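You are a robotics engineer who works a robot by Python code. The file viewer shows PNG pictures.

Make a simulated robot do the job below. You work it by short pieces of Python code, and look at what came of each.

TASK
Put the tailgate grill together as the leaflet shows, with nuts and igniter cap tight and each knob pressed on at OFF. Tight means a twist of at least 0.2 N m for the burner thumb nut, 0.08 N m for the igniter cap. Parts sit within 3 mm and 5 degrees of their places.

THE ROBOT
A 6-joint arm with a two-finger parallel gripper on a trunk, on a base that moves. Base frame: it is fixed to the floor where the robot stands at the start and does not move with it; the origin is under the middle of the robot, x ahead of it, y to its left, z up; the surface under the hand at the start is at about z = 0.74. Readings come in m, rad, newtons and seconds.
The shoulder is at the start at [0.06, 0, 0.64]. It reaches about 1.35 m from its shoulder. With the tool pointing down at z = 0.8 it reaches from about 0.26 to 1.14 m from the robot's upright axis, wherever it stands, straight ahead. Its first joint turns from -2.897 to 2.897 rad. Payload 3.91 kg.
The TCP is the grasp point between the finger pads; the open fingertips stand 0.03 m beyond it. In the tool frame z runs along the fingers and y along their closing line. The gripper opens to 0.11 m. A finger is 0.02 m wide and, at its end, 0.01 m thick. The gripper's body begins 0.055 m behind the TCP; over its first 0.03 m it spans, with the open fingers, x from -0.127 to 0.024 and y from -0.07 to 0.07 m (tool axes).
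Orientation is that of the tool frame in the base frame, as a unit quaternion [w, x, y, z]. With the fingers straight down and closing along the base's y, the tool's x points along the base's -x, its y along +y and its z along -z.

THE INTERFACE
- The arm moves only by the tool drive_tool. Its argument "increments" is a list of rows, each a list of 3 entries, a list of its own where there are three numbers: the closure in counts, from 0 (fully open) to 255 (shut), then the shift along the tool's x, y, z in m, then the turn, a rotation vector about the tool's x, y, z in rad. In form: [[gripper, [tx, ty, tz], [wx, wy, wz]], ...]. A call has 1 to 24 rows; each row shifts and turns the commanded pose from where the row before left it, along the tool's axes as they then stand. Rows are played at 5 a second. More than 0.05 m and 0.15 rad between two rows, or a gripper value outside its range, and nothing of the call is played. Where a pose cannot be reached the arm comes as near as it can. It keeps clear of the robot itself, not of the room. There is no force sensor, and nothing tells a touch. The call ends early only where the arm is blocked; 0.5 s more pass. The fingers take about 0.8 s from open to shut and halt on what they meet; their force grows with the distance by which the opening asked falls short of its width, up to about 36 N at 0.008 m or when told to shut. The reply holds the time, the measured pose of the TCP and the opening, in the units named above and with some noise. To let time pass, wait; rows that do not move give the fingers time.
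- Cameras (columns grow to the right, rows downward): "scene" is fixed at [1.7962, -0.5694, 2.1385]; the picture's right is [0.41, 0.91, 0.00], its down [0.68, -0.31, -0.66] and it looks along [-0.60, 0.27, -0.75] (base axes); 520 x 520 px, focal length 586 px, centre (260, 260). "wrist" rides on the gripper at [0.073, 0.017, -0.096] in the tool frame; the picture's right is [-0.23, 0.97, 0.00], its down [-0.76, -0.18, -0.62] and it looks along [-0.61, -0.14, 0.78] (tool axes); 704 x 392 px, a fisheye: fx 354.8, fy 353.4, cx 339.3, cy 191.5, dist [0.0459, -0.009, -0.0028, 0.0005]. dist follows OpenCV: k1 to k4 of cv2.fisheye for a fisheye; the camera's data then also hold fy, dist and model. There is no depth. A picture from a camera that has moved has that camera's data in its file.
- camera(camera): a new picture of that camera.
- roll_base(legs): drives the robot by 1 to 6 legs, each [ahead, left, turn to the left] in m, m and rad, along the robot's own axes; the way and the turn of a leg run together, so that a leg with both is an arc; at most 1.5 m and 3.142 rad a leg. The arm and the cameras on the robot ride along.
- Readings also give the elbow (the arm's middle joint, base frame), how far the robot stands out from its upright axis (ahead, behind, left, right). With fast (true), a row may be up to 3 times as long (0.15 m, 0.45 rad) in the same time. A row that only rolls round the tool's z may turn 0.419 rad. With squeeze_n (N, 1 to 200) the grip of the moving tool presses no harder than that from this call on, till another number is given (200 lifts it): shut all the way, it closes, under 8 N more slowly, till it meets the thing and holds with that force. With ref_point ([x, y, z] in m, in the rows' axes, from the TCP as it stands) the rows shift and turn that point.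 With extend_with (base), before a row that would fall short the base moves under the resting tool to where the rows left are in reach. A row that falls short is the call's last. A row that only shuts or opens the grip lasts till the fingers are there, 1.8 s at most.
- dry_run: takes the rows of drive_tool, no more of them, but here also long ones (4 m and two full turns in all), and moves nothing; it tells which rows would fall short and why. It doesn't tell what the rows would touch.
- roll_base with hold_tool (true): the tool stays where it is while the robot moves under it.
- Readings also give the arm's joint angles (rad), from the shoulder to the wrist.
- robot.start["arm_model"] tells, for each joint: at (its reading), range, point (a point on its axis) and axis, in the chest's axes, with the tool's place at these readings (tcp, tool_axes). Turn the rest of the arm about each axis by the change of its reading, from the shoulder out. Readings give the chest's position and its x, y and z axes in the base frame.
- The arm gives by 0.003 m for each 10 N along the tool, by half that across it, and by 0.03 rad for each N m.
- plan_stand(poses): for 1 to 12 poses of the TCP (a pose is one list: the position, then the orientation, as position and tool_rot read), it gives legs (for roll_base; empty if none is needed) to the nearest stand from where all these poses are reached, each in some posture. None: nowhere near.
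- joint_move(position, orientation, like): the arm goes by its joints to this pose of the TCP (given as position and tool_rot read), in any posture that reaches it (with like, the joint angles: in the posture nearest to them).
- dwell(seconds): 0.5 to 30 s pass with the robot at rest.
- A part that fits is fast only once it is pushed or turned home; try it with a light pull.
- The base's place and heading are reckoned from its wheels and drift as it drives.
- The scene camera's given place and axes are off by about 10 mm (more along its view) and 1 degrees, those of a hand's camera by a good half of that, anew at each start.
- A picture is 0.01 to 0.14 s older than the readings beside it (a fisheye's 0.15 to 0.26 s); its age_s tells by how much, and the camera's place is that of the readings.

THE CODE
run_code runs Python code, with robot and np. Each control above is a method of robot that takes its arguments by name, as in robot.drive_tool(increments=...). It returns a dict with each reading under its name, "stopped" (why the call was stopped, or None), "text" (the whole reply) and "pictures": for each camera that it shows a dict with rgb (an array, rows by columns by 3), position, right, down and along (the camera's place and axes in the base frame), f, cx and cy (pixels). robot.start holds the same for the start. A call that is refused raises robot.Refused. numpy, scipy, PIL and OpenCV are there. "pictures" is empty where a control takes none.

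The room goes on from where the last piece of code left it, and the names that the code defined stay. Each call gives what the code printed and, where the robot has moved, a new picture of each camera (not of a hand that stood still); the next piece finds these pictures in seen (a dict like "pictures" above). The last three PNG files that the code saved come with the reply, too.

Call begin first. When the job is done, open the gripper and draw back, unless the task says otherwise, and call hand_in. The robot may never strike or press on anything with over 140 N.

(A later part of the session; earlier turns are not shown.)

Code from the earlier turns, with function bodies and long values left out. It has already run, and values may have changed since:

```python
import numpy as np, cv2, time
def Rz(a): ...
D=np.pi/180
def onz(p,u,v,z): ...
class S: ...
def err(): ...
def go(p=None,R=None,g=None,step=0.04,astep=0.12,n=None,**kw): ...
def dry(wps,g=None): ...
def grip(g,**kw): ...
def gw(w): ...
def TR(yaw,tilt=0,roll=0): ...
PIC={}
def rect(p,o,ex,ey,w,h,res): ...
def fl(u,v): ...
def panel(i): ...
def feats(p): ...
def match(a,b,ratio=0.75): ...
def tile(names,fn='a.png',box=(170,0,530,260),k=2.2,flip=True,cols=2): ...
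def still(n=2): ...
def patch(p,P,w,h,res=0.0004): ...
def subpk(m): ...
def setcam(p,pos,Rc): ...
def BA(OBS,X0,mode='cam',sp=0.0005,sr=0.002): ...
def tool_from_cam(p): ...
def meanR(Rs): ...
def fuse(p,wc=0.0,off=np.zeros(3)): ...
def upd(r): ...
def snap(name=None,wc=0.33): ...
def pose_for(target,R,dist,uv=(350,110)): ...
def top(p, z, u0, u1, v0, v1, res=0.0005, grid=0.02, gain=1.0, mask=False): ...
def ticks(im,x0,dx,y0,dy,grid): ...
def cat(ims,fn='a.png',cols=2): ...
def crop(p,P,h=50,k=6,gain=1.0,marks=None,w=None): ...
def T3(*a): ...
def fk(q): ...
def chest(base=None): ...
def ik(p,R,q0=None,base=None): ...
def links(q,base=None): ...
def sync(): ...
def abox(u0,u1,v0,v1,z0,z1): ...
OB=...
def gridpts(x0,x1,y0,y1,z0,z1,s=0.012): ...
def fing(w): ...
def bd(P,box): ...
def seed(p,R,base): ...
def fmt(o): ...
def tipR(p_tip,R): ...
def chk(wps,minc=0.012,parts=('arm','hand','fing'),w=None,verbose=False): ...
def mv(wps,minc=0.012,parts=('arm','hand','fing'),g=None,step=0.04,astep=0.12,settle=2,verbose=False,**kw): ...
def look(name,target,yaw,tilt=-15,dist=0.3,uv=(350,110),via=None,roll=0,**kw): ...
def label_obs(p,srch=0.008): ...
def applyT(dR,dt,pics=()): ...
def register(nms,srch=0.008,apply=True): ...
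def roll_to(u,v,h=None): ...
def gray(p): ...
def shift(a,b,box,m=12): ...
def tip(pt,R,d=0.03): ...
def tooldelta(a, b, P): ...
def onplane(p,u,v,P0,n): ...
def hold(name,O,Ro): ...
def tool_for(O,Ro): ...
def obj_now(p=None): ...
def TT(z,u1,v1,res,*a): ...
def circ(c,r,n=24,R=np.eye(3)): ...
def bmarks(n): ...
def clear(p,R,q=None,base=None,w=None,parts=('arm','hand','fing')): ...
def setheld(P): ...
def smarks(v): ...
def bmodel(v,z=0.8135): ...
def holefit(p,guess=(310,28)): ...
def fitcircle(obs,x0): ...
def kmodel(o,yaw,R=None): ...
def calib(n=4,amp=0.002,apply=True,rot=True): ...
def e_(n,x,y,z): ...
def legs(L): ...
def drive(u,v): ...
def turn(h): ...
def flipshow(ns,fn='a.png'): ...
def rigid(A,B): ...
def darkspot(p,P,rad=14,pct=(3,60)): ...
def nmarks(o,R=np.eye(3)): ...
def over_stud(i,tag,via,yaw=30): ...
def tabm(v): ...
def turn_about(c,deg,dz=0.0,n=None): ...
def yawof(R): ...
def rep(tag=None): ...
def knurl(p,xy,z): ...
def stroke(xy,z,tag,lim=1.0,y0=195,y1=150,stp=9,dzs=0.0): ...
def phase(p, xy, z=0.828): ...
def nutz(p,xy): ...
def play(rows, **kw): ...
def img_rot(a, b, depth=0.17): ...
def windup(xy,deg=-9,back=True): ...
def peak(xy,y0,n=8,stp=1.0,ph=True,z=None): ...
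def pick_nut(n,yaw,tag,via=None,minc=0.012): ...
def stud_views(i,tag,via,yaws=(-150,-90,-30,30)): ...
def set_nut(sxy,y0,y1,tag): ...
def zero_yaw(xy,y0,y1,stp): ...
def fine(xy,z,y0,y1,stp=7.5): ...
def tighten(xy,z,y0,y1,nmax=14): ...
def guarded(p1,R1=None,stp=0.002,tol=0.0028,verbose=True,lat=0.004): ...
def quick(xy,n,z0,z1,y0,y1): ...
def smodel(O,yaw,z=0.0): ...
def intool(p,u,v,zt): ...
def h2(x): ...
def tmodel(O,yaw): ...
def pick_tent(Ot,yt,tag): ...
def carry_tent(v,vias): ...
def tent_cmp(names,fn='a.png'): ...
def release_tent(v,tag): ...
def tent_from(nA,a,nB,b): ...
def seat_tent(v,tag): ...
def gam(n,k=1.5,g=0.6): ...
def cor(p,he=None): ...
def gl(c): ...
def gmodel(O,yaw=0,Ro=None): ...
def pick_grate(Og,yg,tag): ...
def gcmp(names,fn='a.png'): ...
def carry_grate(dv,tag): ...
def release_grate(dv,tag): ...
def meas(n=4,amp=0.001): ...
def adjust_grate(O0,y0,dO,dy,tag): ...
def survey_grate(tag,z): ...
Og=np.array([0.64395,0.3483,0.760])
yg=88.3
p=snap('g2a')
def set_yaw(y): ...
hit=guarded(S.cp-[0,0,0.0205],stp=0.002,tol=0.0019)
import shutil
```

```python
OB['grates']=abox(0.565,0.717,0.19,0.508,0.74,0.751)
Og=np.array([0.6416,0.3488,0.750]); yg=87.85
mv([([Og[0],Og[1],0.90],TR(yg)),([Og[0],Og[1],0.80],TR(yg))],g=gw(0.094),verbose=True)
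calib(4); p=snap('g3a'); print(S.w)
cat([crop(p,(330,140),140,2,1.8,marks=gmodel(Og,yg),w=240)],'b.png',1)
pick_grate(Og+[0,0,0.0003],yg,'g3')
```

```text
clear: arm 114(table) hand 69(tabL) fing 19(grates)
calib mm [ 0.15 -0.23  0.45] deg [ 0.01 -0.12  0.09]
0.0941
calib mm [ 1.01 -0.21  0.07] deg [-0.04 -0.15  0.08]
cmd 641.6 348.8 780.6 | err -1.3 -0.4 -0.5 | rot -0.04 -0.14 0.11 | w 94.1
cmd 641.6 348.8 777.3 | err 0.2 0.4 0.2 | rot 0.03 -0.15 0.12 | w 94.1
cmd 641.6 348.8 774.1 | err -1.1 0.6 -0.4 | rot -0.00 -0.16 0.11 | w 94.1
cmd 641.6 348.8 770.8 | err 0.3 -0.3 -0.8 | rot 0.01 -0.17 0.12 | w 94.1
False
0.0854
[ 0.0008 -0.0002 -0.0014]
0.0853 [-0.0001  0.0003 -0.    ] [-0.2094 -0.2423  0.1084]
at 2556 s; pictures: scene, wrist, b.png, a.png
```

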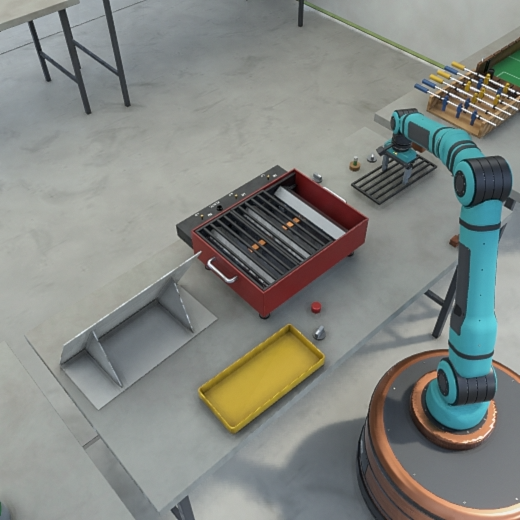

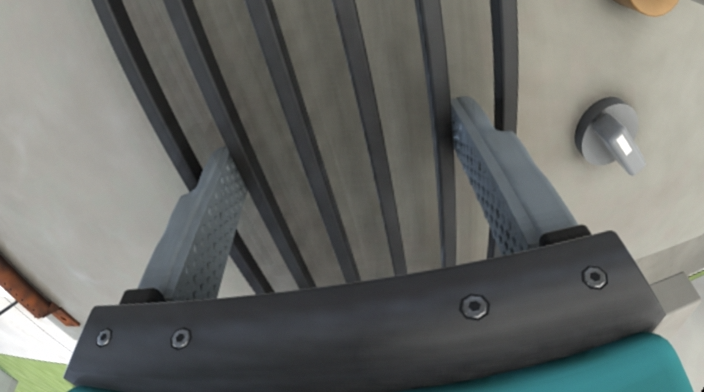

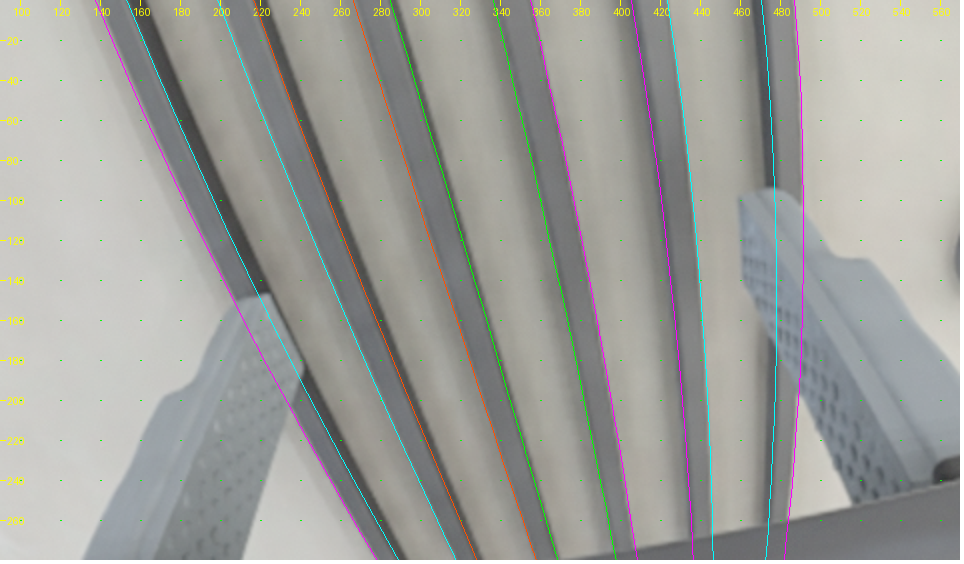

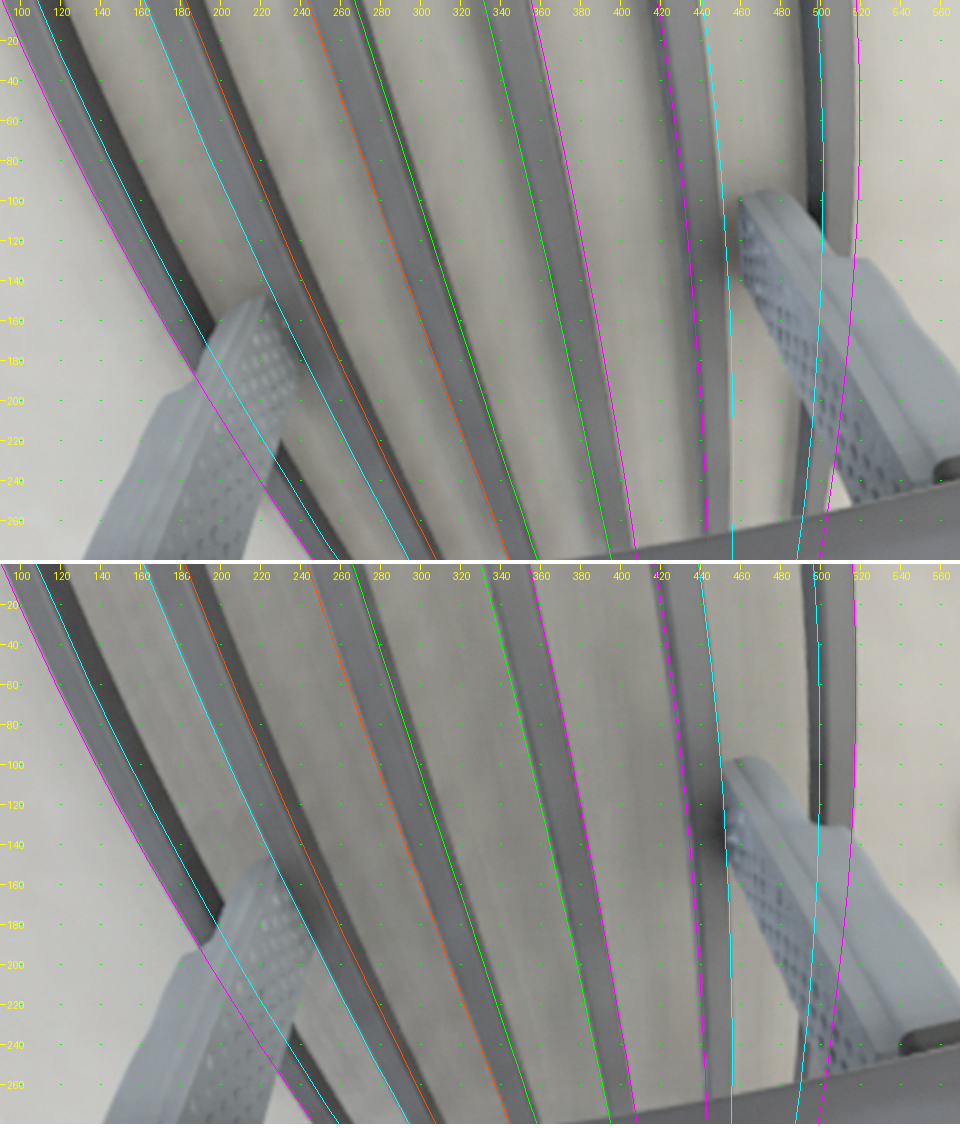

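```python
del OB['grates']; GY=180.0
carry_grate(0.1398,'g3'); set_yaw(180.0)
hit=guarded(S.cp-[0,0,0.0205],stp=0.002,tol=0.0019); snap('g3j'); print(hit,obj_now('g3j')[0],yawof(S.mR))
gcmp(['g3j'],'b.png')
```

```text
clear: arm 140(table) hand 104(wallF) fing 31(wallL) held 25(wallB)
calib mm [-1.39  0.54 -0.51] deg [ 0.07 -0.16 -0.08]
calib mm [-0.04 -0.69  0.61] deg [ 0.02 -0.12 -0.14]
[ 0.6414 -0.0797  0.9159] 0.0853
yaw 179.8887765330166
cmd 641.4 -79.9 934.6 | err 0.2 -0.1 -0.5 | rot 0.00 -0.12 -0.11 | w 85.3
cmd 641.4 -79.9 932.8 | err 0.1 0.1 -0.4 | rot -0.00 -0.13 -0.12 | w 85.3
cmd 641.4 -79.9 930.9 | err 0.8 0.4 0.9 | rot -0.05 -0.13 -0.15 | w 85.3
cmd 641.4 -79.9 929.0 | err 0.8 0.1 -0.6 | rot -0.04 -0.11 -0.10 | w 85.3
cmd 641.4 -79.9 927.2 | err 0.4 -0.6 -0.5 | rot -0.01 -0.17 -0.14 | w 85.3
cmd 641.4 -79.9 925.3 | err 0.8 -0.1 -0.1 | rot -0.07 -0.15 -0.15 | w 85.3
cmd 641.4 -79.9 923.5 | err 0.5 0.0 0.0 | rot 0.00 -0.14 -0.12 | w 85.3
cmd 641.4 -79.9 921.6 | err 0.6 -0.3 -0.8 | rot -0.03 -0.16 -0.11 | w 85.3
cmd 641.4 -79.9 919.7 | err 0.7 -0.7 -0.1 | rot -0.03 -0.13 -0.13 | w 85.3
cmd 641.4 -79.9 917.9 | err 0.6 -0.2 0.2 | rot -0.01 -0.11 -0.11 | w 85.3
cmd 641.4 -79.9 916.0 | err -0.1 -0.0 1.7 | rot -0.01 0.03 0.15 | w 85.3
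False [ 0.6413 -0.0799  0.8966] 180.17508042044116
at 2587 s; pictures: scene, wrist, b.png
```

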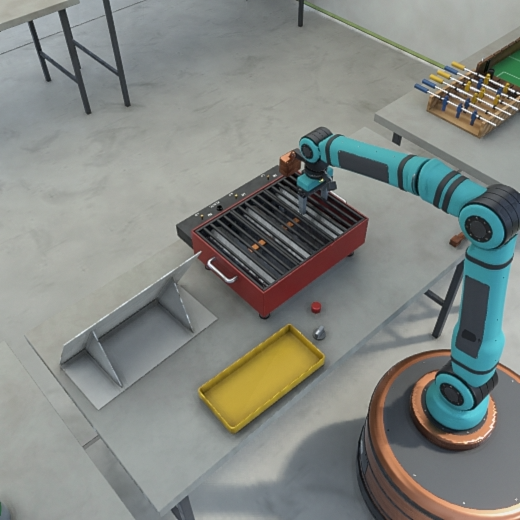

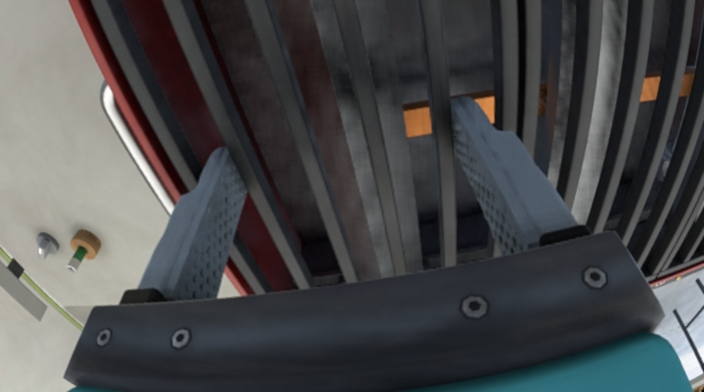

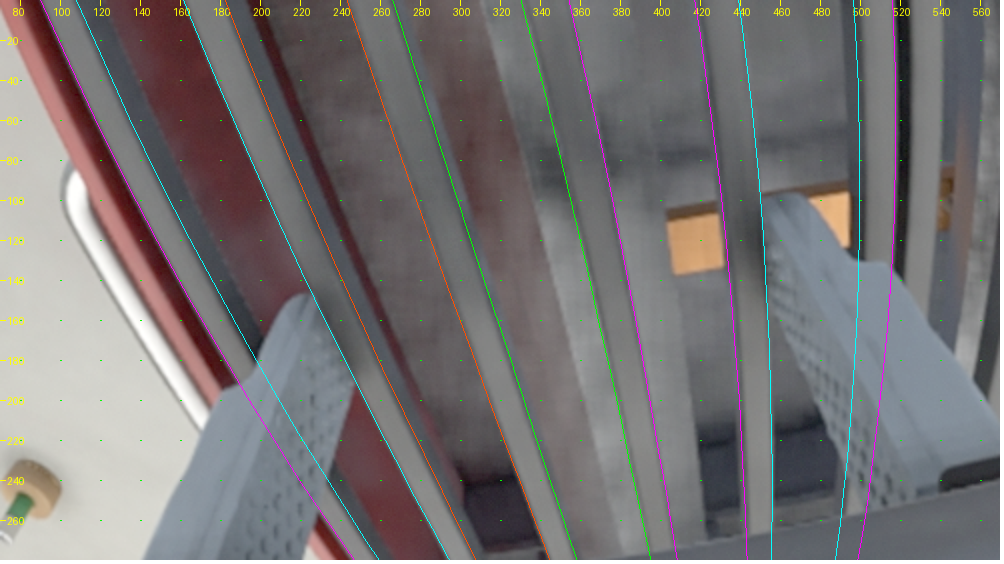

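```python
go(S.cp-[0,0,0.0008]); release_grate(0.14,'g3')
ims=[]
for i,v in enumerate([-0.01,-0.15,-0.29,-0.43]):
    look('gap%d'%i,[0.641,v+0.01,0.898],180,-18,0.20,(350,80),via=[(S.cp+[0,0,0.01],S.cR)],verbose=True)
    ims.append(top('gap%d'%i,0.8985,0.56,0.68,v-0.02,v+0.02,0.00015,grid=0.005,gain=1.6))
cat(ims,'b.png',4)
```

```text
0.0946
clear: arm 99(table) hand 137(wallF) fing 67(wallL)
clear: arm 110(table) hand 116(Gg3) fing 84(wallL)
clear: arm 144(table) hand 89(wallF) fing 57(Gg3)
clear: arm 144(table) hand 89(wallF) fing 57(Gg3)
clear: arm 139(table) hand 89(wallF) fing 57(Gg2)
clear: arm 116(easel) hand 61(easel) fing 32(easel)
at 2606 s; pictures: scene, wrist, a.png, b.png
```

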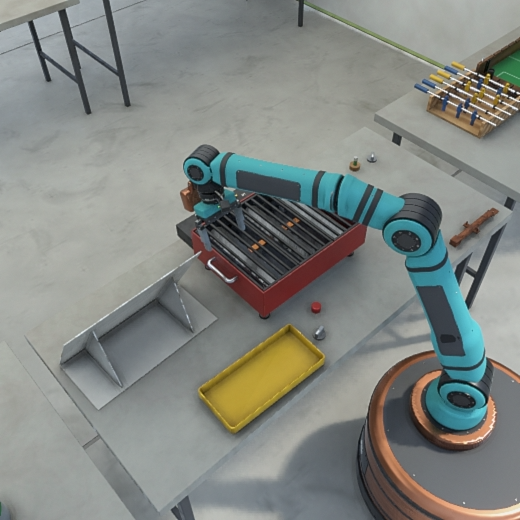

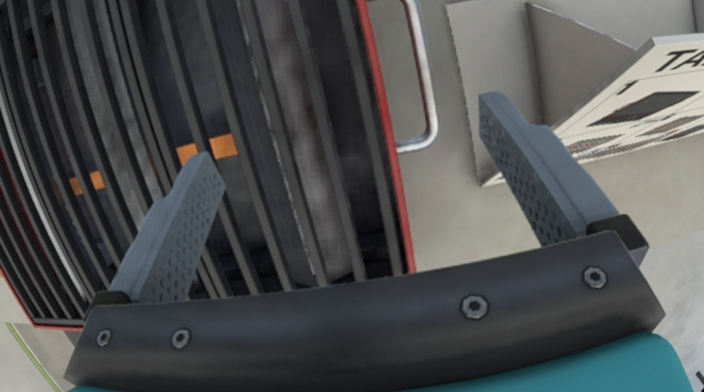

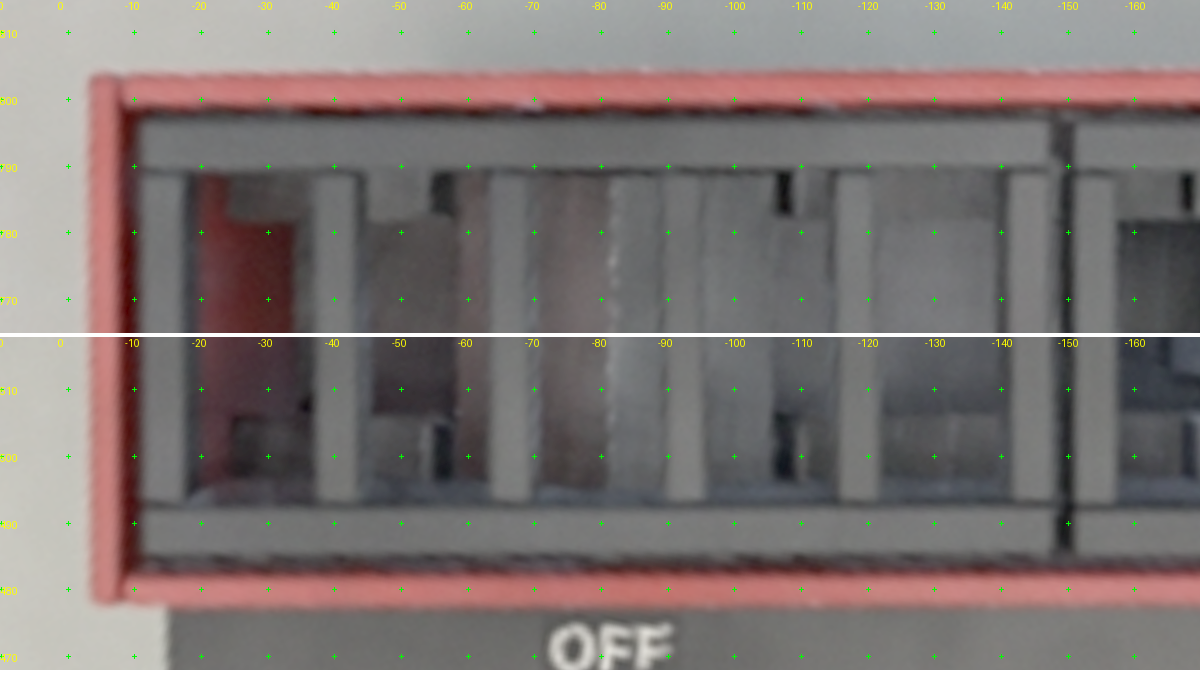

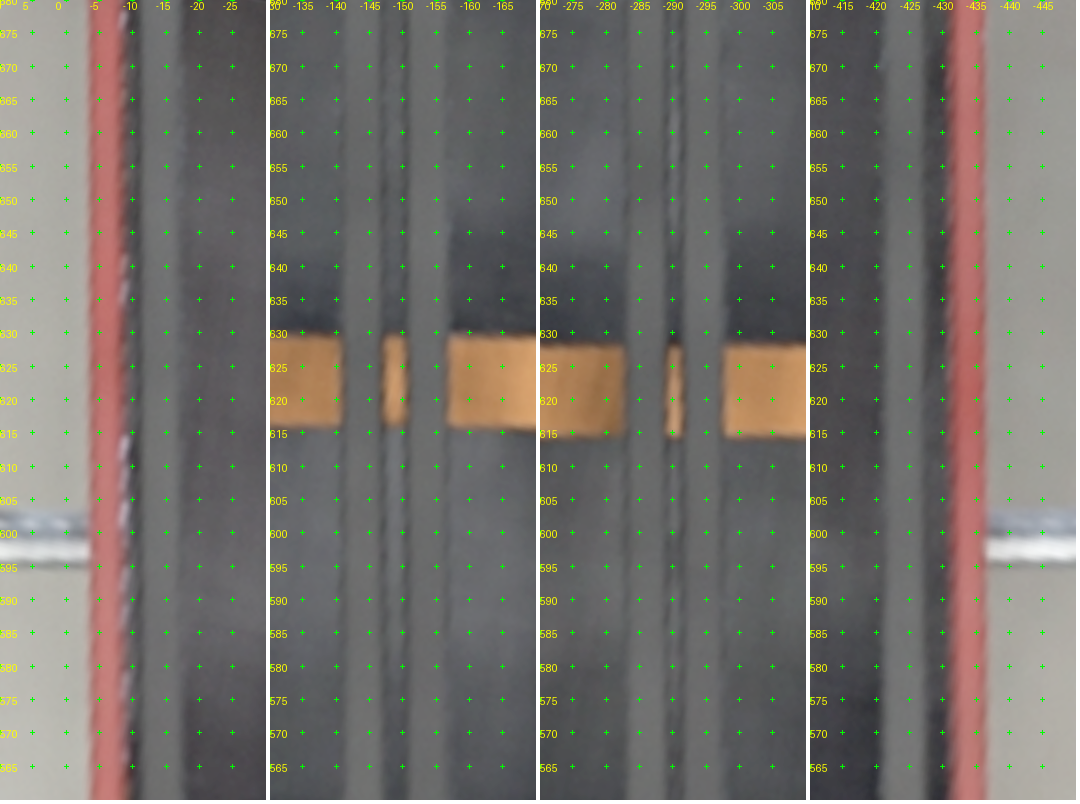

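```python
OB['Gall']=abox(0.483,0.799,-0.431,-0.009,0.88,0.8985)
STV=[-0.0803,-0.2203,-0.3603]
mv([([0.58,-0.36,1.0],TR(180,-10)),([0.42,-0.22,0.98],TR(180,0))],verbose=True)
ims=[]
for i,v in [(1,STV[1]),(0,STV[0])]:
    look('st%d'%i,[0.4345,v,0.886],180,0,0.115,(325,45),via=[(S.cp+[0,0,0.03],S.cR),([0.39,v,S.cp[2]+0.03],S.cR)],verbose=True,minc=0.008)
    ims.append(crop('st%d'%i,[0.4345,v,0.883],30,12,1.3))
cat(ims,'a.png',2)
```

```text
clear: arm 94(table) hand 80(easel) fing 53(easel)
clear: arm 76(table) hand 73(stem1) fing 8(panel)
clear: arm 82(table) hand 73(stem0) fing 8(panel)
at 2613 s; pictures: scene, wrist, a.png
```

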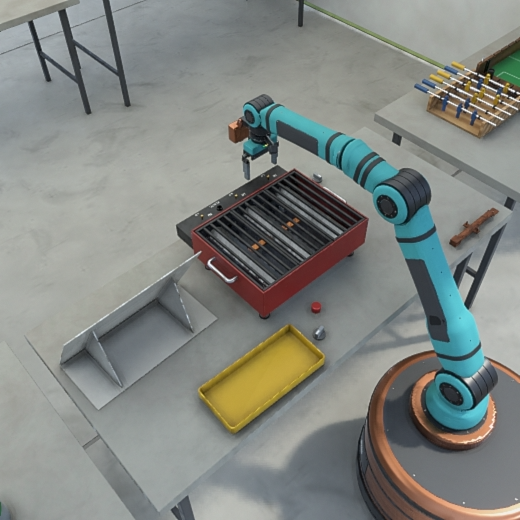

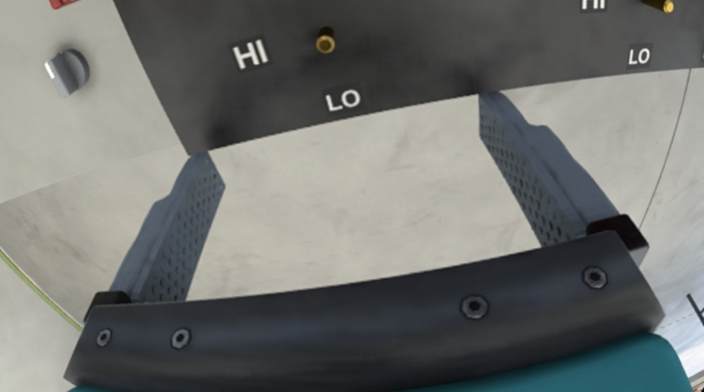

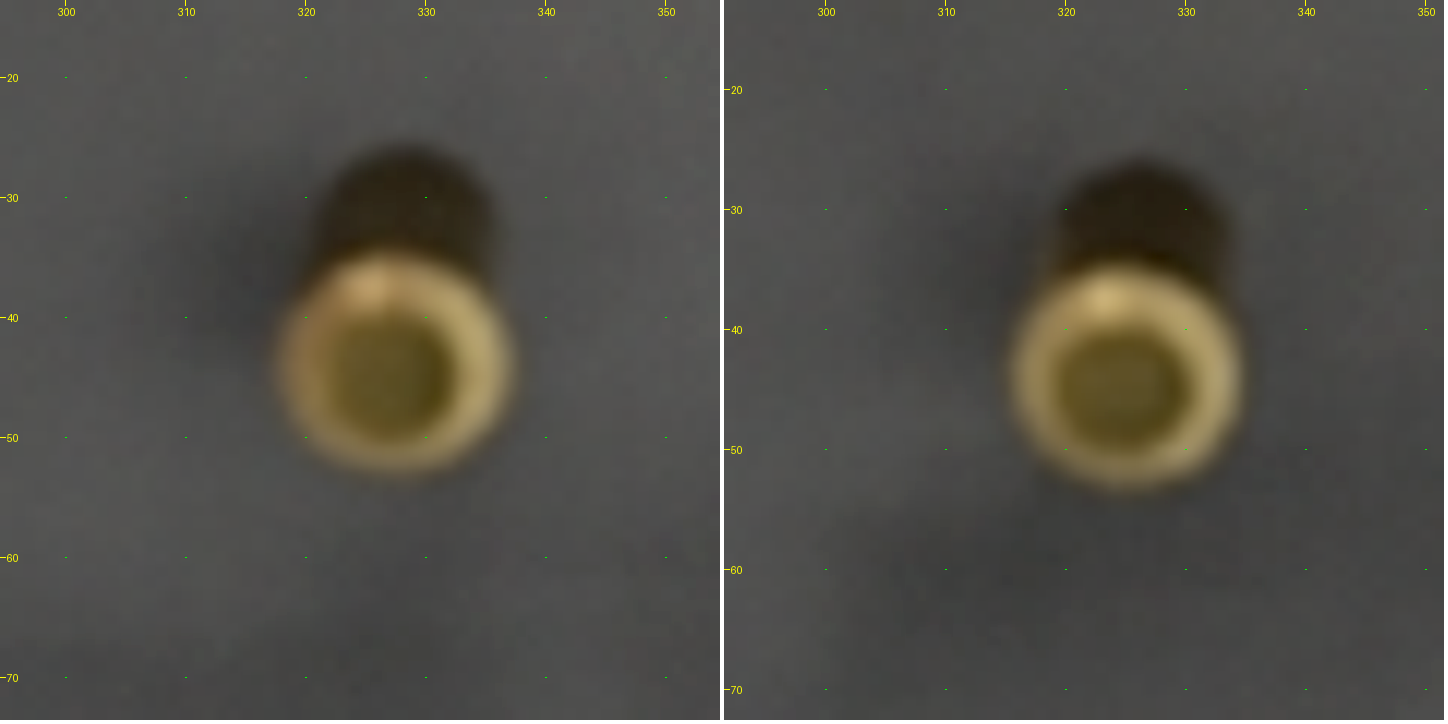

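```python
up=lambda v,u=0.39:[(S.cp+[0,0,0.035],S.cR),([u,v,S.cp[2]+0.035],S.cR)]
look('st2',[0.4345,STV[2],0.886],180,0,0.118,(325,45),via=up(STV[2]),verbose=True,minc=0.008)
look('ig0',[0.4345,-0.29,0.875],180,0,0.135,(325,50),via=up(-0.29),verbose=True,minc=0.008)
look('ig1',[0.4345,-0.29,0.875],100,10,0.17,(350,130),via=[(S.cp+[0.02,0,0.07],S.cR),([0.43,-0.30,0.98],TR(100,5))],verbose=True,minc=0.008)
look('ig2',[0.4345,-0.29,0.875],260,10,0.17,(350,130),via=[([0.43,-0.29,0.98],TR(120,5)),([0.43,-0.28,0.98],TR(240,5))],verbose=True,minc=0.008)
cat([crop('st2',[0.4345,STV[2],0.883],40,6,1.3),crop('ig0',[0.4345,-0.29,0.875],48,5,1.8),crop('ig1',[0.4345,-0.29,0.875],40,6,1.8),crop('ig2',[0.4345,-0.29,0.875],40,6,1.8),crop('ig1',[0.4345,STV[1],0.88],40,6,1.5),crop('ig2',[0.4345,STV[2],0.88],40,6,1.5)],'a.png',3)
```

```text
clear: arm 68(table) hand 76(stem2) fing 11(panel)
clear: arm 70(table) hand 80(stem1) fing 16(panel)
clear: arm 83(table) hand 77(wallF) fing -2(Gall)
Traceback (most recent call last):
  File "code180", line 5, in <module>
    look('ig1',[0.4345,-0.29,0.875],100,10,0.17,(350,130),via=[(S.cp+[0.02,0,0.07],S.cR),([0.43,-0.30,0.98],TR(100,5))],verbose=True,minc=0.008)
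    ~~~~^^^^^^^^^^^^^^^^^^^^^^^^^^^^^^^^^^^^^^^^^^^^^^^^^^^^^^^^^^^^^^^^^^^^^^^^^^^^^^^^^^^^^^^^^^^^^^^^^^^^^^^^^^^^^^^^^^^^^^^^^^^^^^^^^^^^^^^^
  File "code32", line 24, in look
    mv((via or [])+[(tp,R)],**kw); return snap(name)
    ~~^^^^^^^^^^^^^^^^^^^^^^^^^^^
  File "code32", line 18, in mv
    chk(wps,minc,parts,None if g is None else max(S.w,0.11*(1-g/255)),verbose)
    ~~~^^^^^^^^^^^^^^^^^^^^^^^^^^^^^^^^^^^^^^^^^^^^^^^^^^^^^^^^^^^^^^^^^^^^^^^
  File "code32", line 15, in chk
    if v[0]<minc: raise RuntimeError('clearance %s %s'%(k,v))
                  ^^^^^^^^^^^^^^^^^^^^^^^^^^^^^^^^^^^^^^^^^^^
RuntimeError: clearance fing (np.float64(-0.001742578917363402), 'Gall', array([ 0.4397, -0.3089,  0.928 ]))
at 2619 s; pictures: scene, wrist
```

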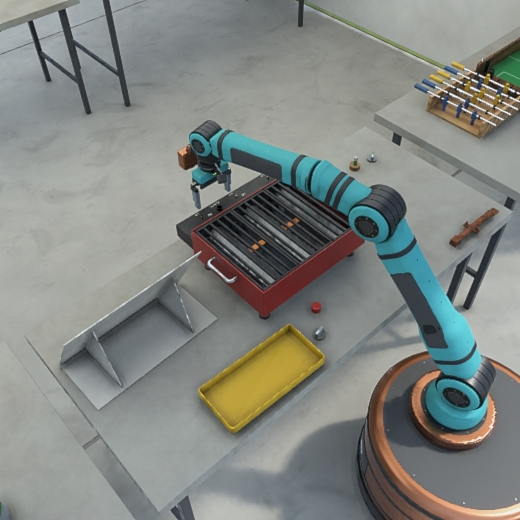

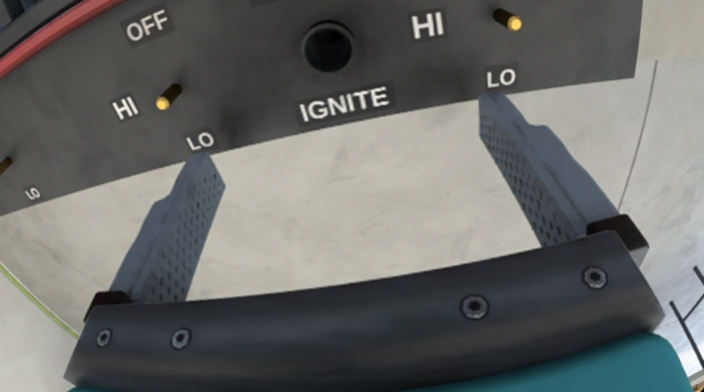

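```python
look('ig1',[0.4345,-0.29,0.875],100,10,0.192,(350,130),via=[(S.cp+[0.02,0,0.07],S.cR),([0.43,-0.30,0.98],TR(100,5))],verbose=True,minc=0.008)
look('ig2',[0.4345,-0.29,0.875],260,10,0.192,(350,130),via=[([0.43,-0.29,0.98],TR(120,5)),([0.43,-0.28,0.98],TR(240,5))],verbose=True,minc=0.008)
cat([crop('st2',[0.4345,STV[2],0.883],40,6,1.3),crop('ig0',[0.4345,-0.29,0.875],40,6,1.8),crop('ig1',[0.4345,-0.29,0.875],40,6,1.8),crop('ig2',[0.4345,-0.29,0.875],40,6,1.8),crop('ig1',[0.4345,STV[1],0.88],40,6,1.5),crop('ig2',[0.4345,STV[2],0.88],40,6,1.5)],'a.png',3)
```

```text
clear: arm 83(table) hand 94(wallF) fing 15(Gall)
clear: arm 96(table) hand 94(wallF) fing 15(Gall)
at 2629 s; pictures: scene, wrist, a.png
```

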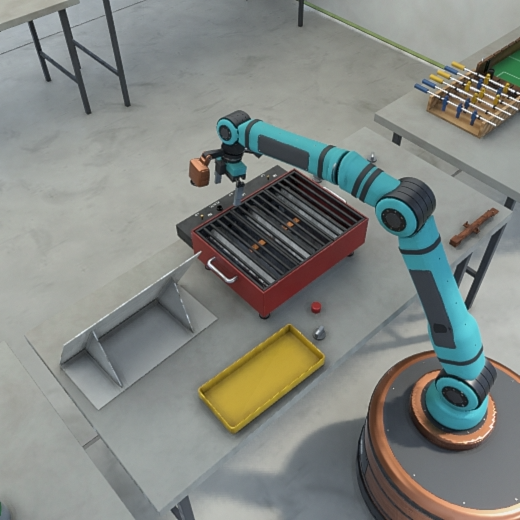

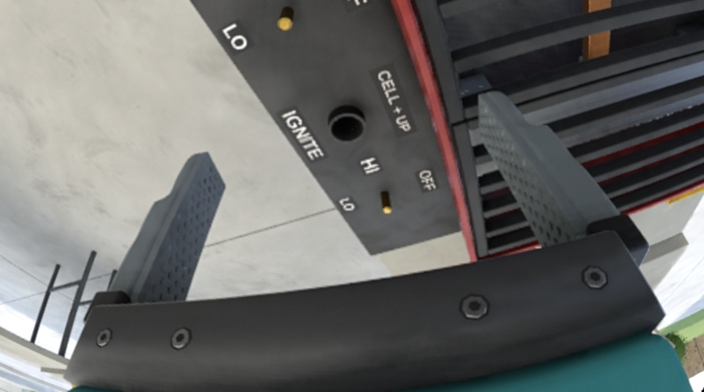

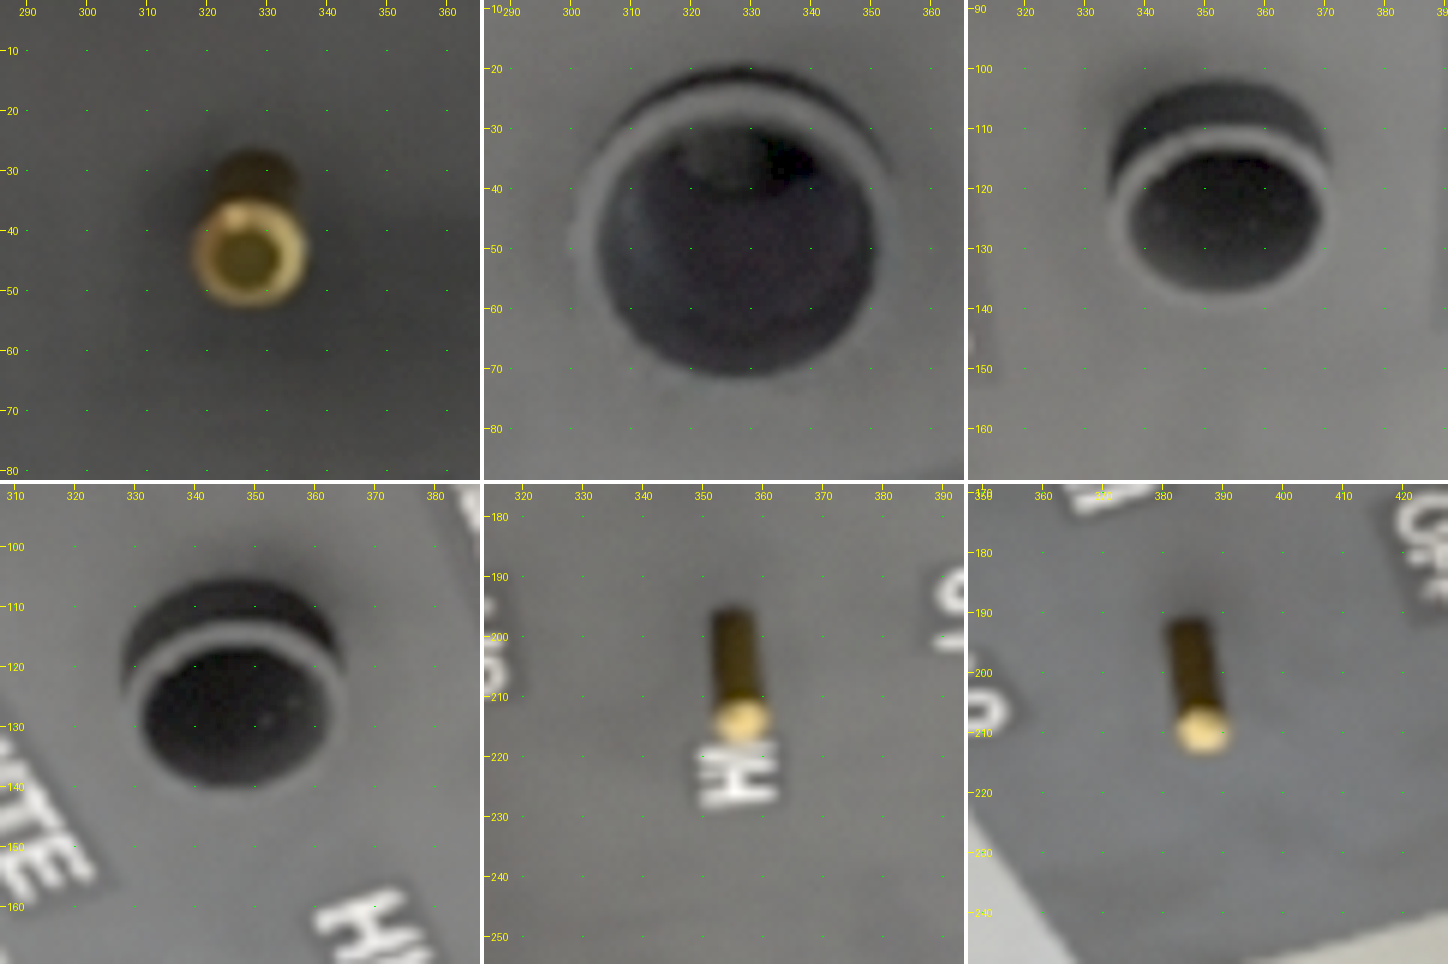

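```python
S1=T3('st1',327.3,44.8,'ig1',356.5,214.5,'ig2',285.3,23.5); S2=T3('st2',326.7,44.5,'ig2',386.7,210.2,'ig0',514.5,22.7)
IG=T3('ig0',327.6,49.6,'ig1',353.2,125.5,'ig2',347.0,128.5)
STP=[onz(PIC['st0'],324.8,45.1,0.8865),onz(PIC['st1'],327.3,44.8,0.8865),onz(PIC['st2'],326.7,44.5,0.8865)]; print(np.round(np.array(STP)*1000,1))
a=onz(PIC['ig0'],304.2,50,IG[2]); b=onz(PIC['ig0'],351,49,IG[2]); print('bore',np.linalg.norm(a-b),(a+b)/2)
a=onz(PIC['ig1'],334,124,IG[2]); b=onz(PIC['ig1'],372,123,IG[2]); print('outer',np.linalg.norm(a-b))
mv([([0.45,-0.2,1.0],TR(200,0)),([0.46,0.15,0.98],TR(180,0))],g=gw(0.035),verbose=True)
OB.pop('knobS',None)
mv([([0.45,0.15,0.83],TR(180))],verbose=True); calib(4); p=snap('ka0')
cat([crop(p,[0.45,0.15,0.755],60,7,1.2,marks=kmodel([0.45,0.15,0.7405],0))],'a.png',1)
```

```text
[ 433.4 -220.4  879.1] [0.6, 0.7, 1.1]
[ 433.7 -359.9  880.3] [1.1, 0.3, 1.5]
[ 433.5 -290.4  871.9] [0.7, 0.5, 0.3]
[[ 434.7  -81.2  886.5]
 [ 435.3 -221.3  886.5]
 [ 434.9 -360.4  886.5]]
bore 0.01765916021605961 [ 0.4338 -0.2902  0.8719]
outer 0.020590114455085497
clear: arm 106(table) hand 102(wallF) fing 23(Gall)
clear: arm 98(table) hand 83(wallL) fing 60(table)
calib mm [-0.26 -0.05 -0.13] deg [-0.09  0.42  0.13]
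at 2641 s; pictures: scene, wrist, a.png
```

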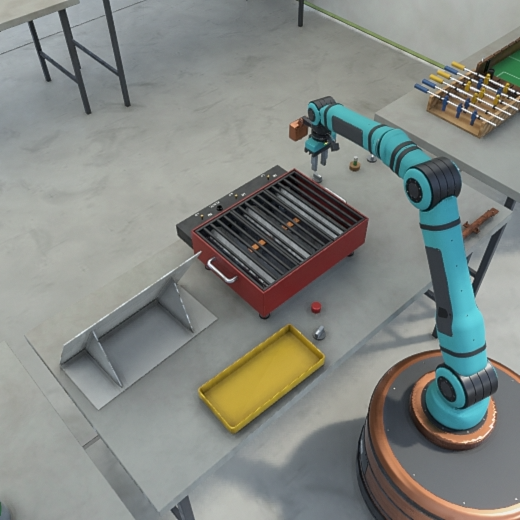

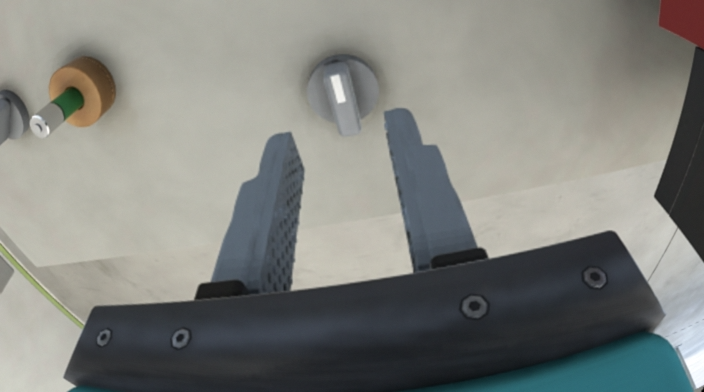

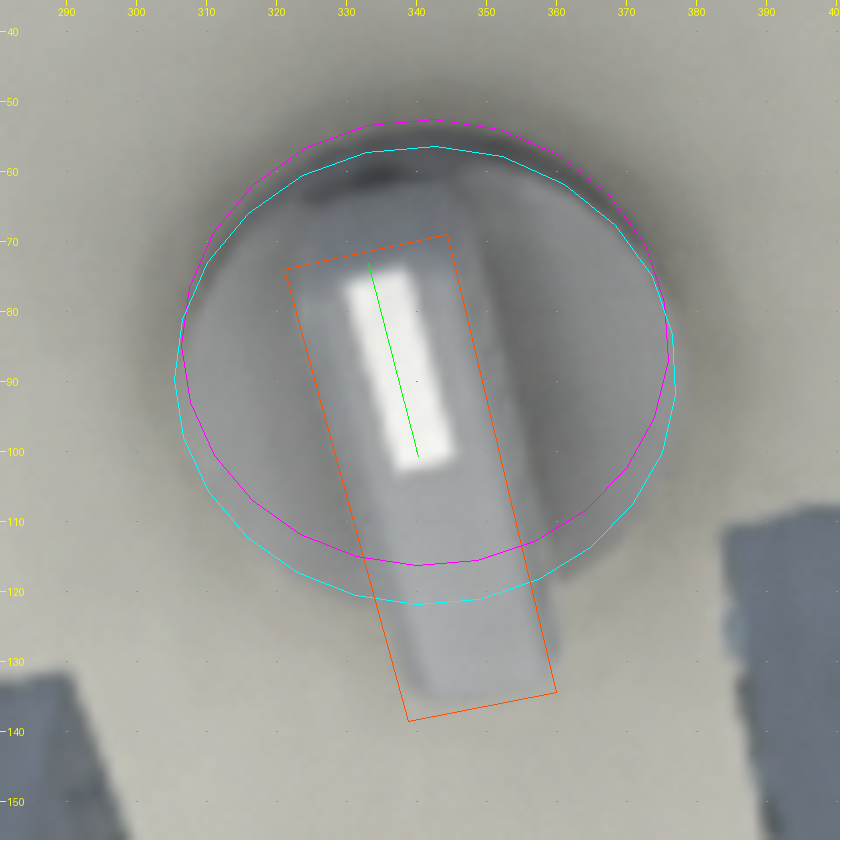

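```python
STP=[onz(PIC['st0'],324.8,45.1,0.8797),onz(PIC['st1'],327.3,44.8,0.8797),onz(PIC['st2'],326.7,44.5,0.8797)]; print(np.round(np.array(STP)*1000,1))
for i in range(3): OB['stem%d'%i]=abox(0.430,0.438,STV[i]-0.004,STV[i]+0.004,0.865,0.8805)
OB['ign']=abox(0.423,0.4445,-0.301,-0.2795,0.865,0.8725)
def knob_from_mark(n,a,b,z=0.7405):
    A=onz(PIC[n],*a,z+0.0257); B=onz(PIC[n],*b,z+0.0257); d=A-B; L=np.linalg.norm(d); y=np.degrees(np.arctan2(d[1],d[0]))
    O=(A+B)/2-d/L*0.00995; O[2]=z; print(O,y,L); return O,y
Ok,yk=knob_from_mark('ka0',(334.2,75.0),(341.4,101.8))
def pick_knob(Ok,ytool,tag):
    Rg=TR(ytool)
    go([Ok[0],Ok[1],0.805],Rg,step=0.012); still(1); calib(4); snap(tag+'1')
    go([Ok[0],Ok[1],0.785],step=0.008)
    hit=guarded([Ok[0],Ok[1],0.7775],stp=0.004,tol=0.002); assert not hit
    snap(tag+'o'); grip(255,squeeze_n=200); still(3); print(S.w); snap(tag+'c')
    go(S.cp+[0,0,0.02],step=0.008); still(2); snap(tag+'l'); print(S.w)
    S.ho=np.array([0,0,0.037]); S.hR=TR(180).T.copy()
    setheld(np.concatenate([circ(np.zeros(3),0.019),circ([0,0,0.007],0.019)]))
    O,Ro=obj_now(tag+'l')
    cat([crop(tag+'o',(335,135),62,7,1.2,marks=kmodel(Ok,ytool-180)),crop(tag+'l',(335,135),62,7,1.2,marks=kmodel(O,0,Ro))],'a.png',2)
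pick_knob(Ok,180,'ka')
```

```text
[[ 433.   -80.5  879.7]
 [ 433.5 -220.6  879.7]
 [ 433.1 -359.8  879.7]]
[0.4492 0.1496 0.7405] 0.5642048499419058 0.014203209121251389
calib mm [-0.26 -0.56  0.47] deg [0.18 0.03 0.23]
cmd 449.2 149.5 781.3 | err -0.5 0.3 -0.4 | rot 0.18 0.02 0.17 | w 35.5
cmd 449.2 149.5 777.5 | err -0.2 -0.0 0.8 | rot 0.18 0.04 0.24 | w 35.5
0.0114
0.0114
at 2652 s; pictures: scene, wrist, a.png
```

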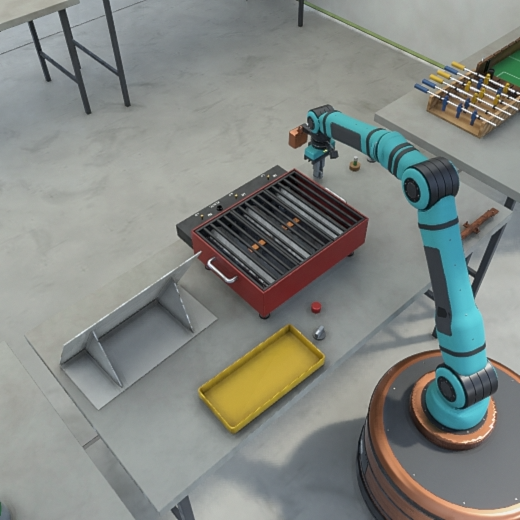

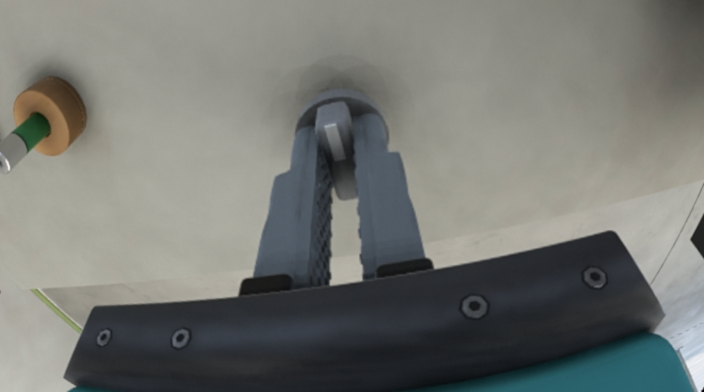

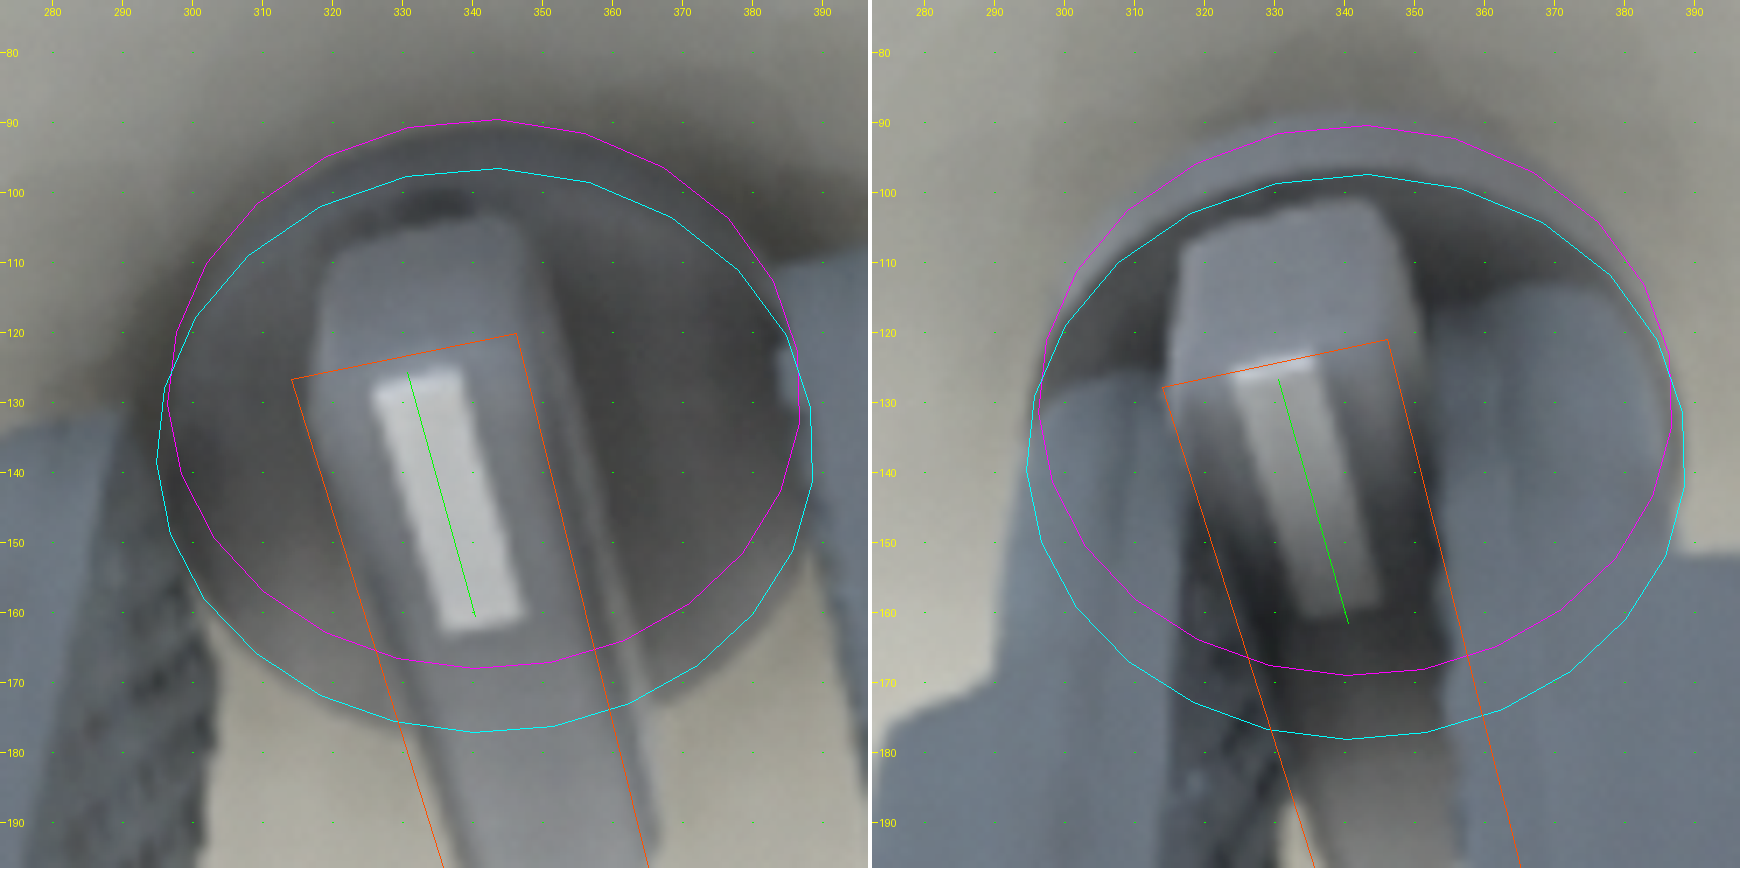

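```python
S.ho=np.array([0.0005,-0.0003,0.0372])
def knob_approach(i,tag,vias):
    tp,Rt=tool_for([0.4333-0.028,STP[i][1],0.887],Rz(-0.1*D))
    mv(vias+[(tp+[0,0,0.05],Rt),(tp,Rt)],verbose=True,minc=0.005)
    calib(4); ims=[]
    for k in range(2):
        go(tp+[0.002*k,0,0]); still(2); snap(tag+'s%d'%k)
        ims.append(crop(tag+'s%d'%k,STP[i],25,14,1.3,marks=[circ(STP[i],0.0018),circ(STP[i]-[0,0,0.0012],0.003)]))
    cat(ims,'a.png',2)
knob_approach(0,'ka',[([0.449,0.15,0.97],S.cR)])
```

```text
clear: arm 91(table) hand 83(wallL) fing 20(stem0) held 9(stem0)
calib mm [ 0.53  0.98 -0.02] deg [ 0.02  0.15 -0.17]
at 2662 s; pictures: scene, wrist, a.png
```

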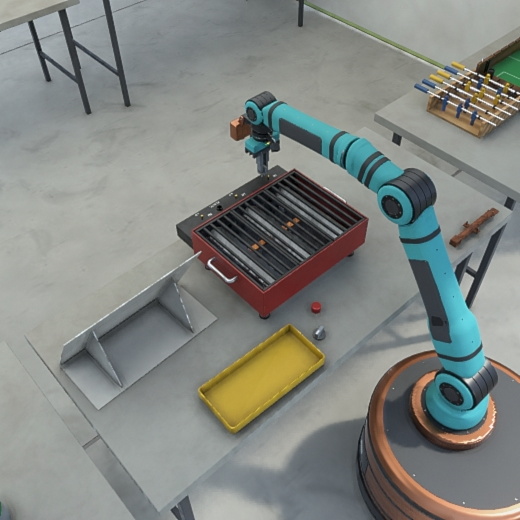

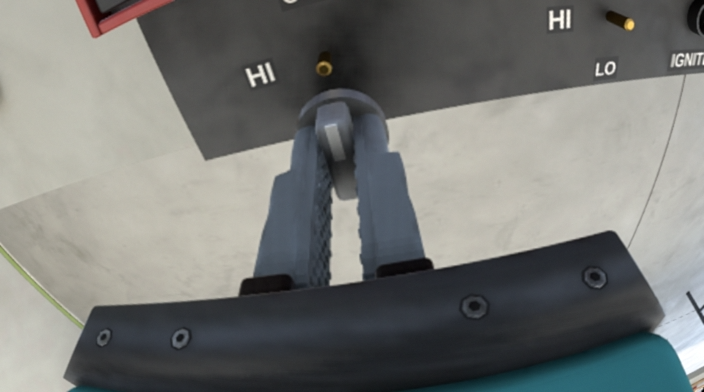

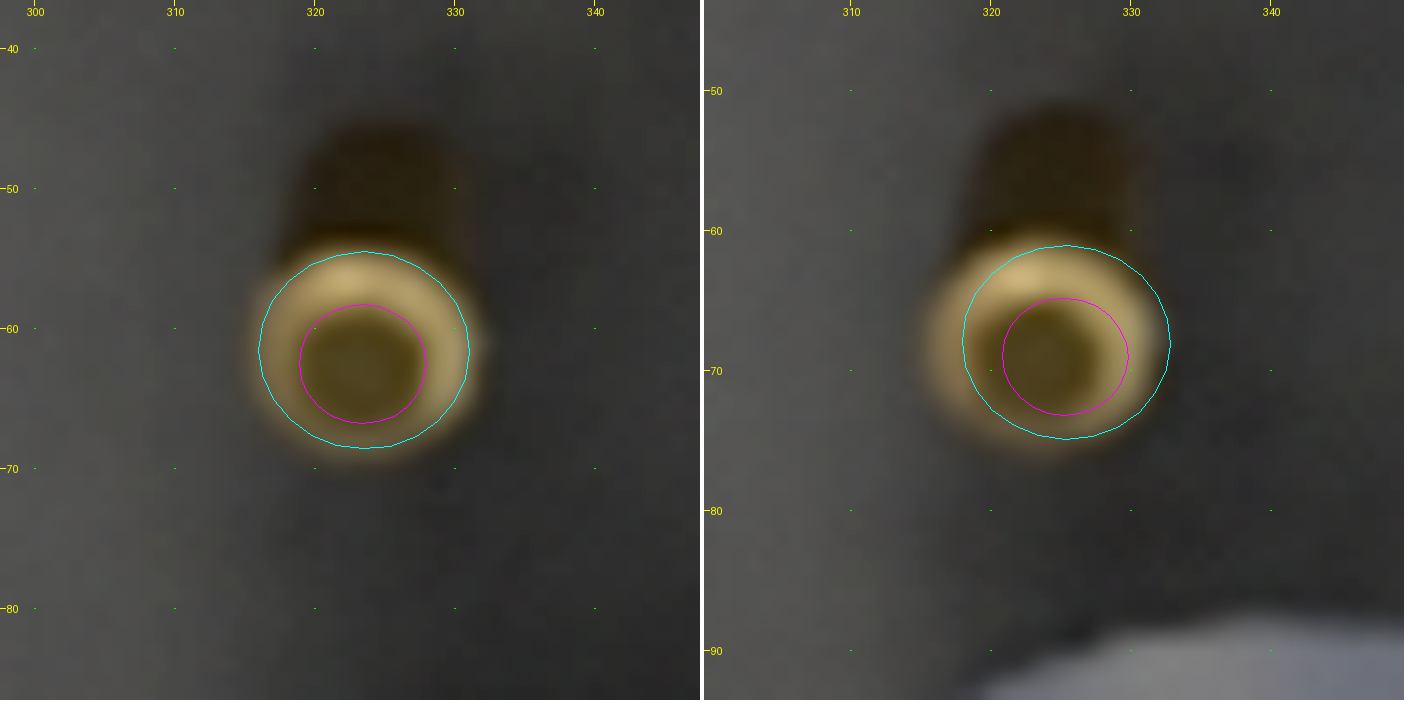

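```python
def stem_cmd(tag,pix):
    out=[]
    for k,(a,b) in enumerate(pix):
        p=PIC[tag+'s%d'%k]; P=onz(p,a,b,0.8797); out.append(P-p['fp']+p['cp'])
    print(np.round(np.array(out)*1000,2)); return np.mean(out,0)
Ps=stem_cmd('ka',[(323.3,63.0),(323.5,69.5)])
tp,Rt=tool_for([Ps[0],Ps[1],0.884],Rz(-0.1*D))
go([tp[0],tp[1],S.cp[2]],Rt,step=0.008); go(tp); still(1)
hit=guarded(tp-[0,0,0.018],stp=0.0015,tol=0.003); snap('kaj'); print(hit,obj_now('kaj')[0])
O,Ro=obj_now('kaj'); cat([crop('kaj',(335,135),62,7,1.2,marks=kmodel(O,0,Ro))],'a.png',1)
```

```text
[[433.64 -80.22 879.85]
 [432.87 -79.59 879.68]]
cmd 432.7 -80.2 919.7 | err -0.9 -0.1 0.2 | rot 0.10 0.16 -0.25 | w 11.4
cmd 432.7 -80.2 918.2 | err -1.1 0.4 0.8 | rot 0.10 0.16 -0.22 | w 11.4
cmd 432.7 -80.3 916.7 | err -0.5 -0.6 0.5 | rot 0.09 0.14 -0.21 | w 11.4
cmd 432.7 -80.3 915.2 | err 1.1 0.4 -0.0 | rot 0.11 0.11 -0.22 | w 11.4
cmd 432.7 -80.3 913.7 | err -0.6 -0.1 0.3 | rot 0.04 0.04 -0.24 | w 11.4
cmd 432.7 -80.3 912.2 | err -0.0 0.3 0.5 | rot 0.09 0.14 -0.23 | w 11.4
cmd 432.7 -80.3 910.7 | err -0.2 -0.4 1.4 | rot 0.19 0.10 -0.20 | w 11.4
cmd 432.7 -80.3 909.2 | err 0.6 0.7 1.5 | rot 0.11 0.09 -0.26 | w 11.4
cmd 432.7 -80.3 907.7 | err -0.1 0.0 0.9 | rot 0.05 0.15 -0.26 | w 11.4
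cmd 432.7 -80.3 906.2 | err 0.3 0.1 -0.4 | rot 0.06 0.12 -0.20 | w 11.4
cmd 432.7 -80.3 904.7 | err -0.5 -0.2 0.7 | rot 0.13 0.04 -0.17 | w 11.4
cmd 432.7 -80.2 903.2 | err -0.9 0.1 0.5 | rot 0.06 0.06 -0.20 | w 11.4
False [ 0.4326 -0.0798  0.8663]
at 2674 s; pictures: scene, wrist, a.png
```

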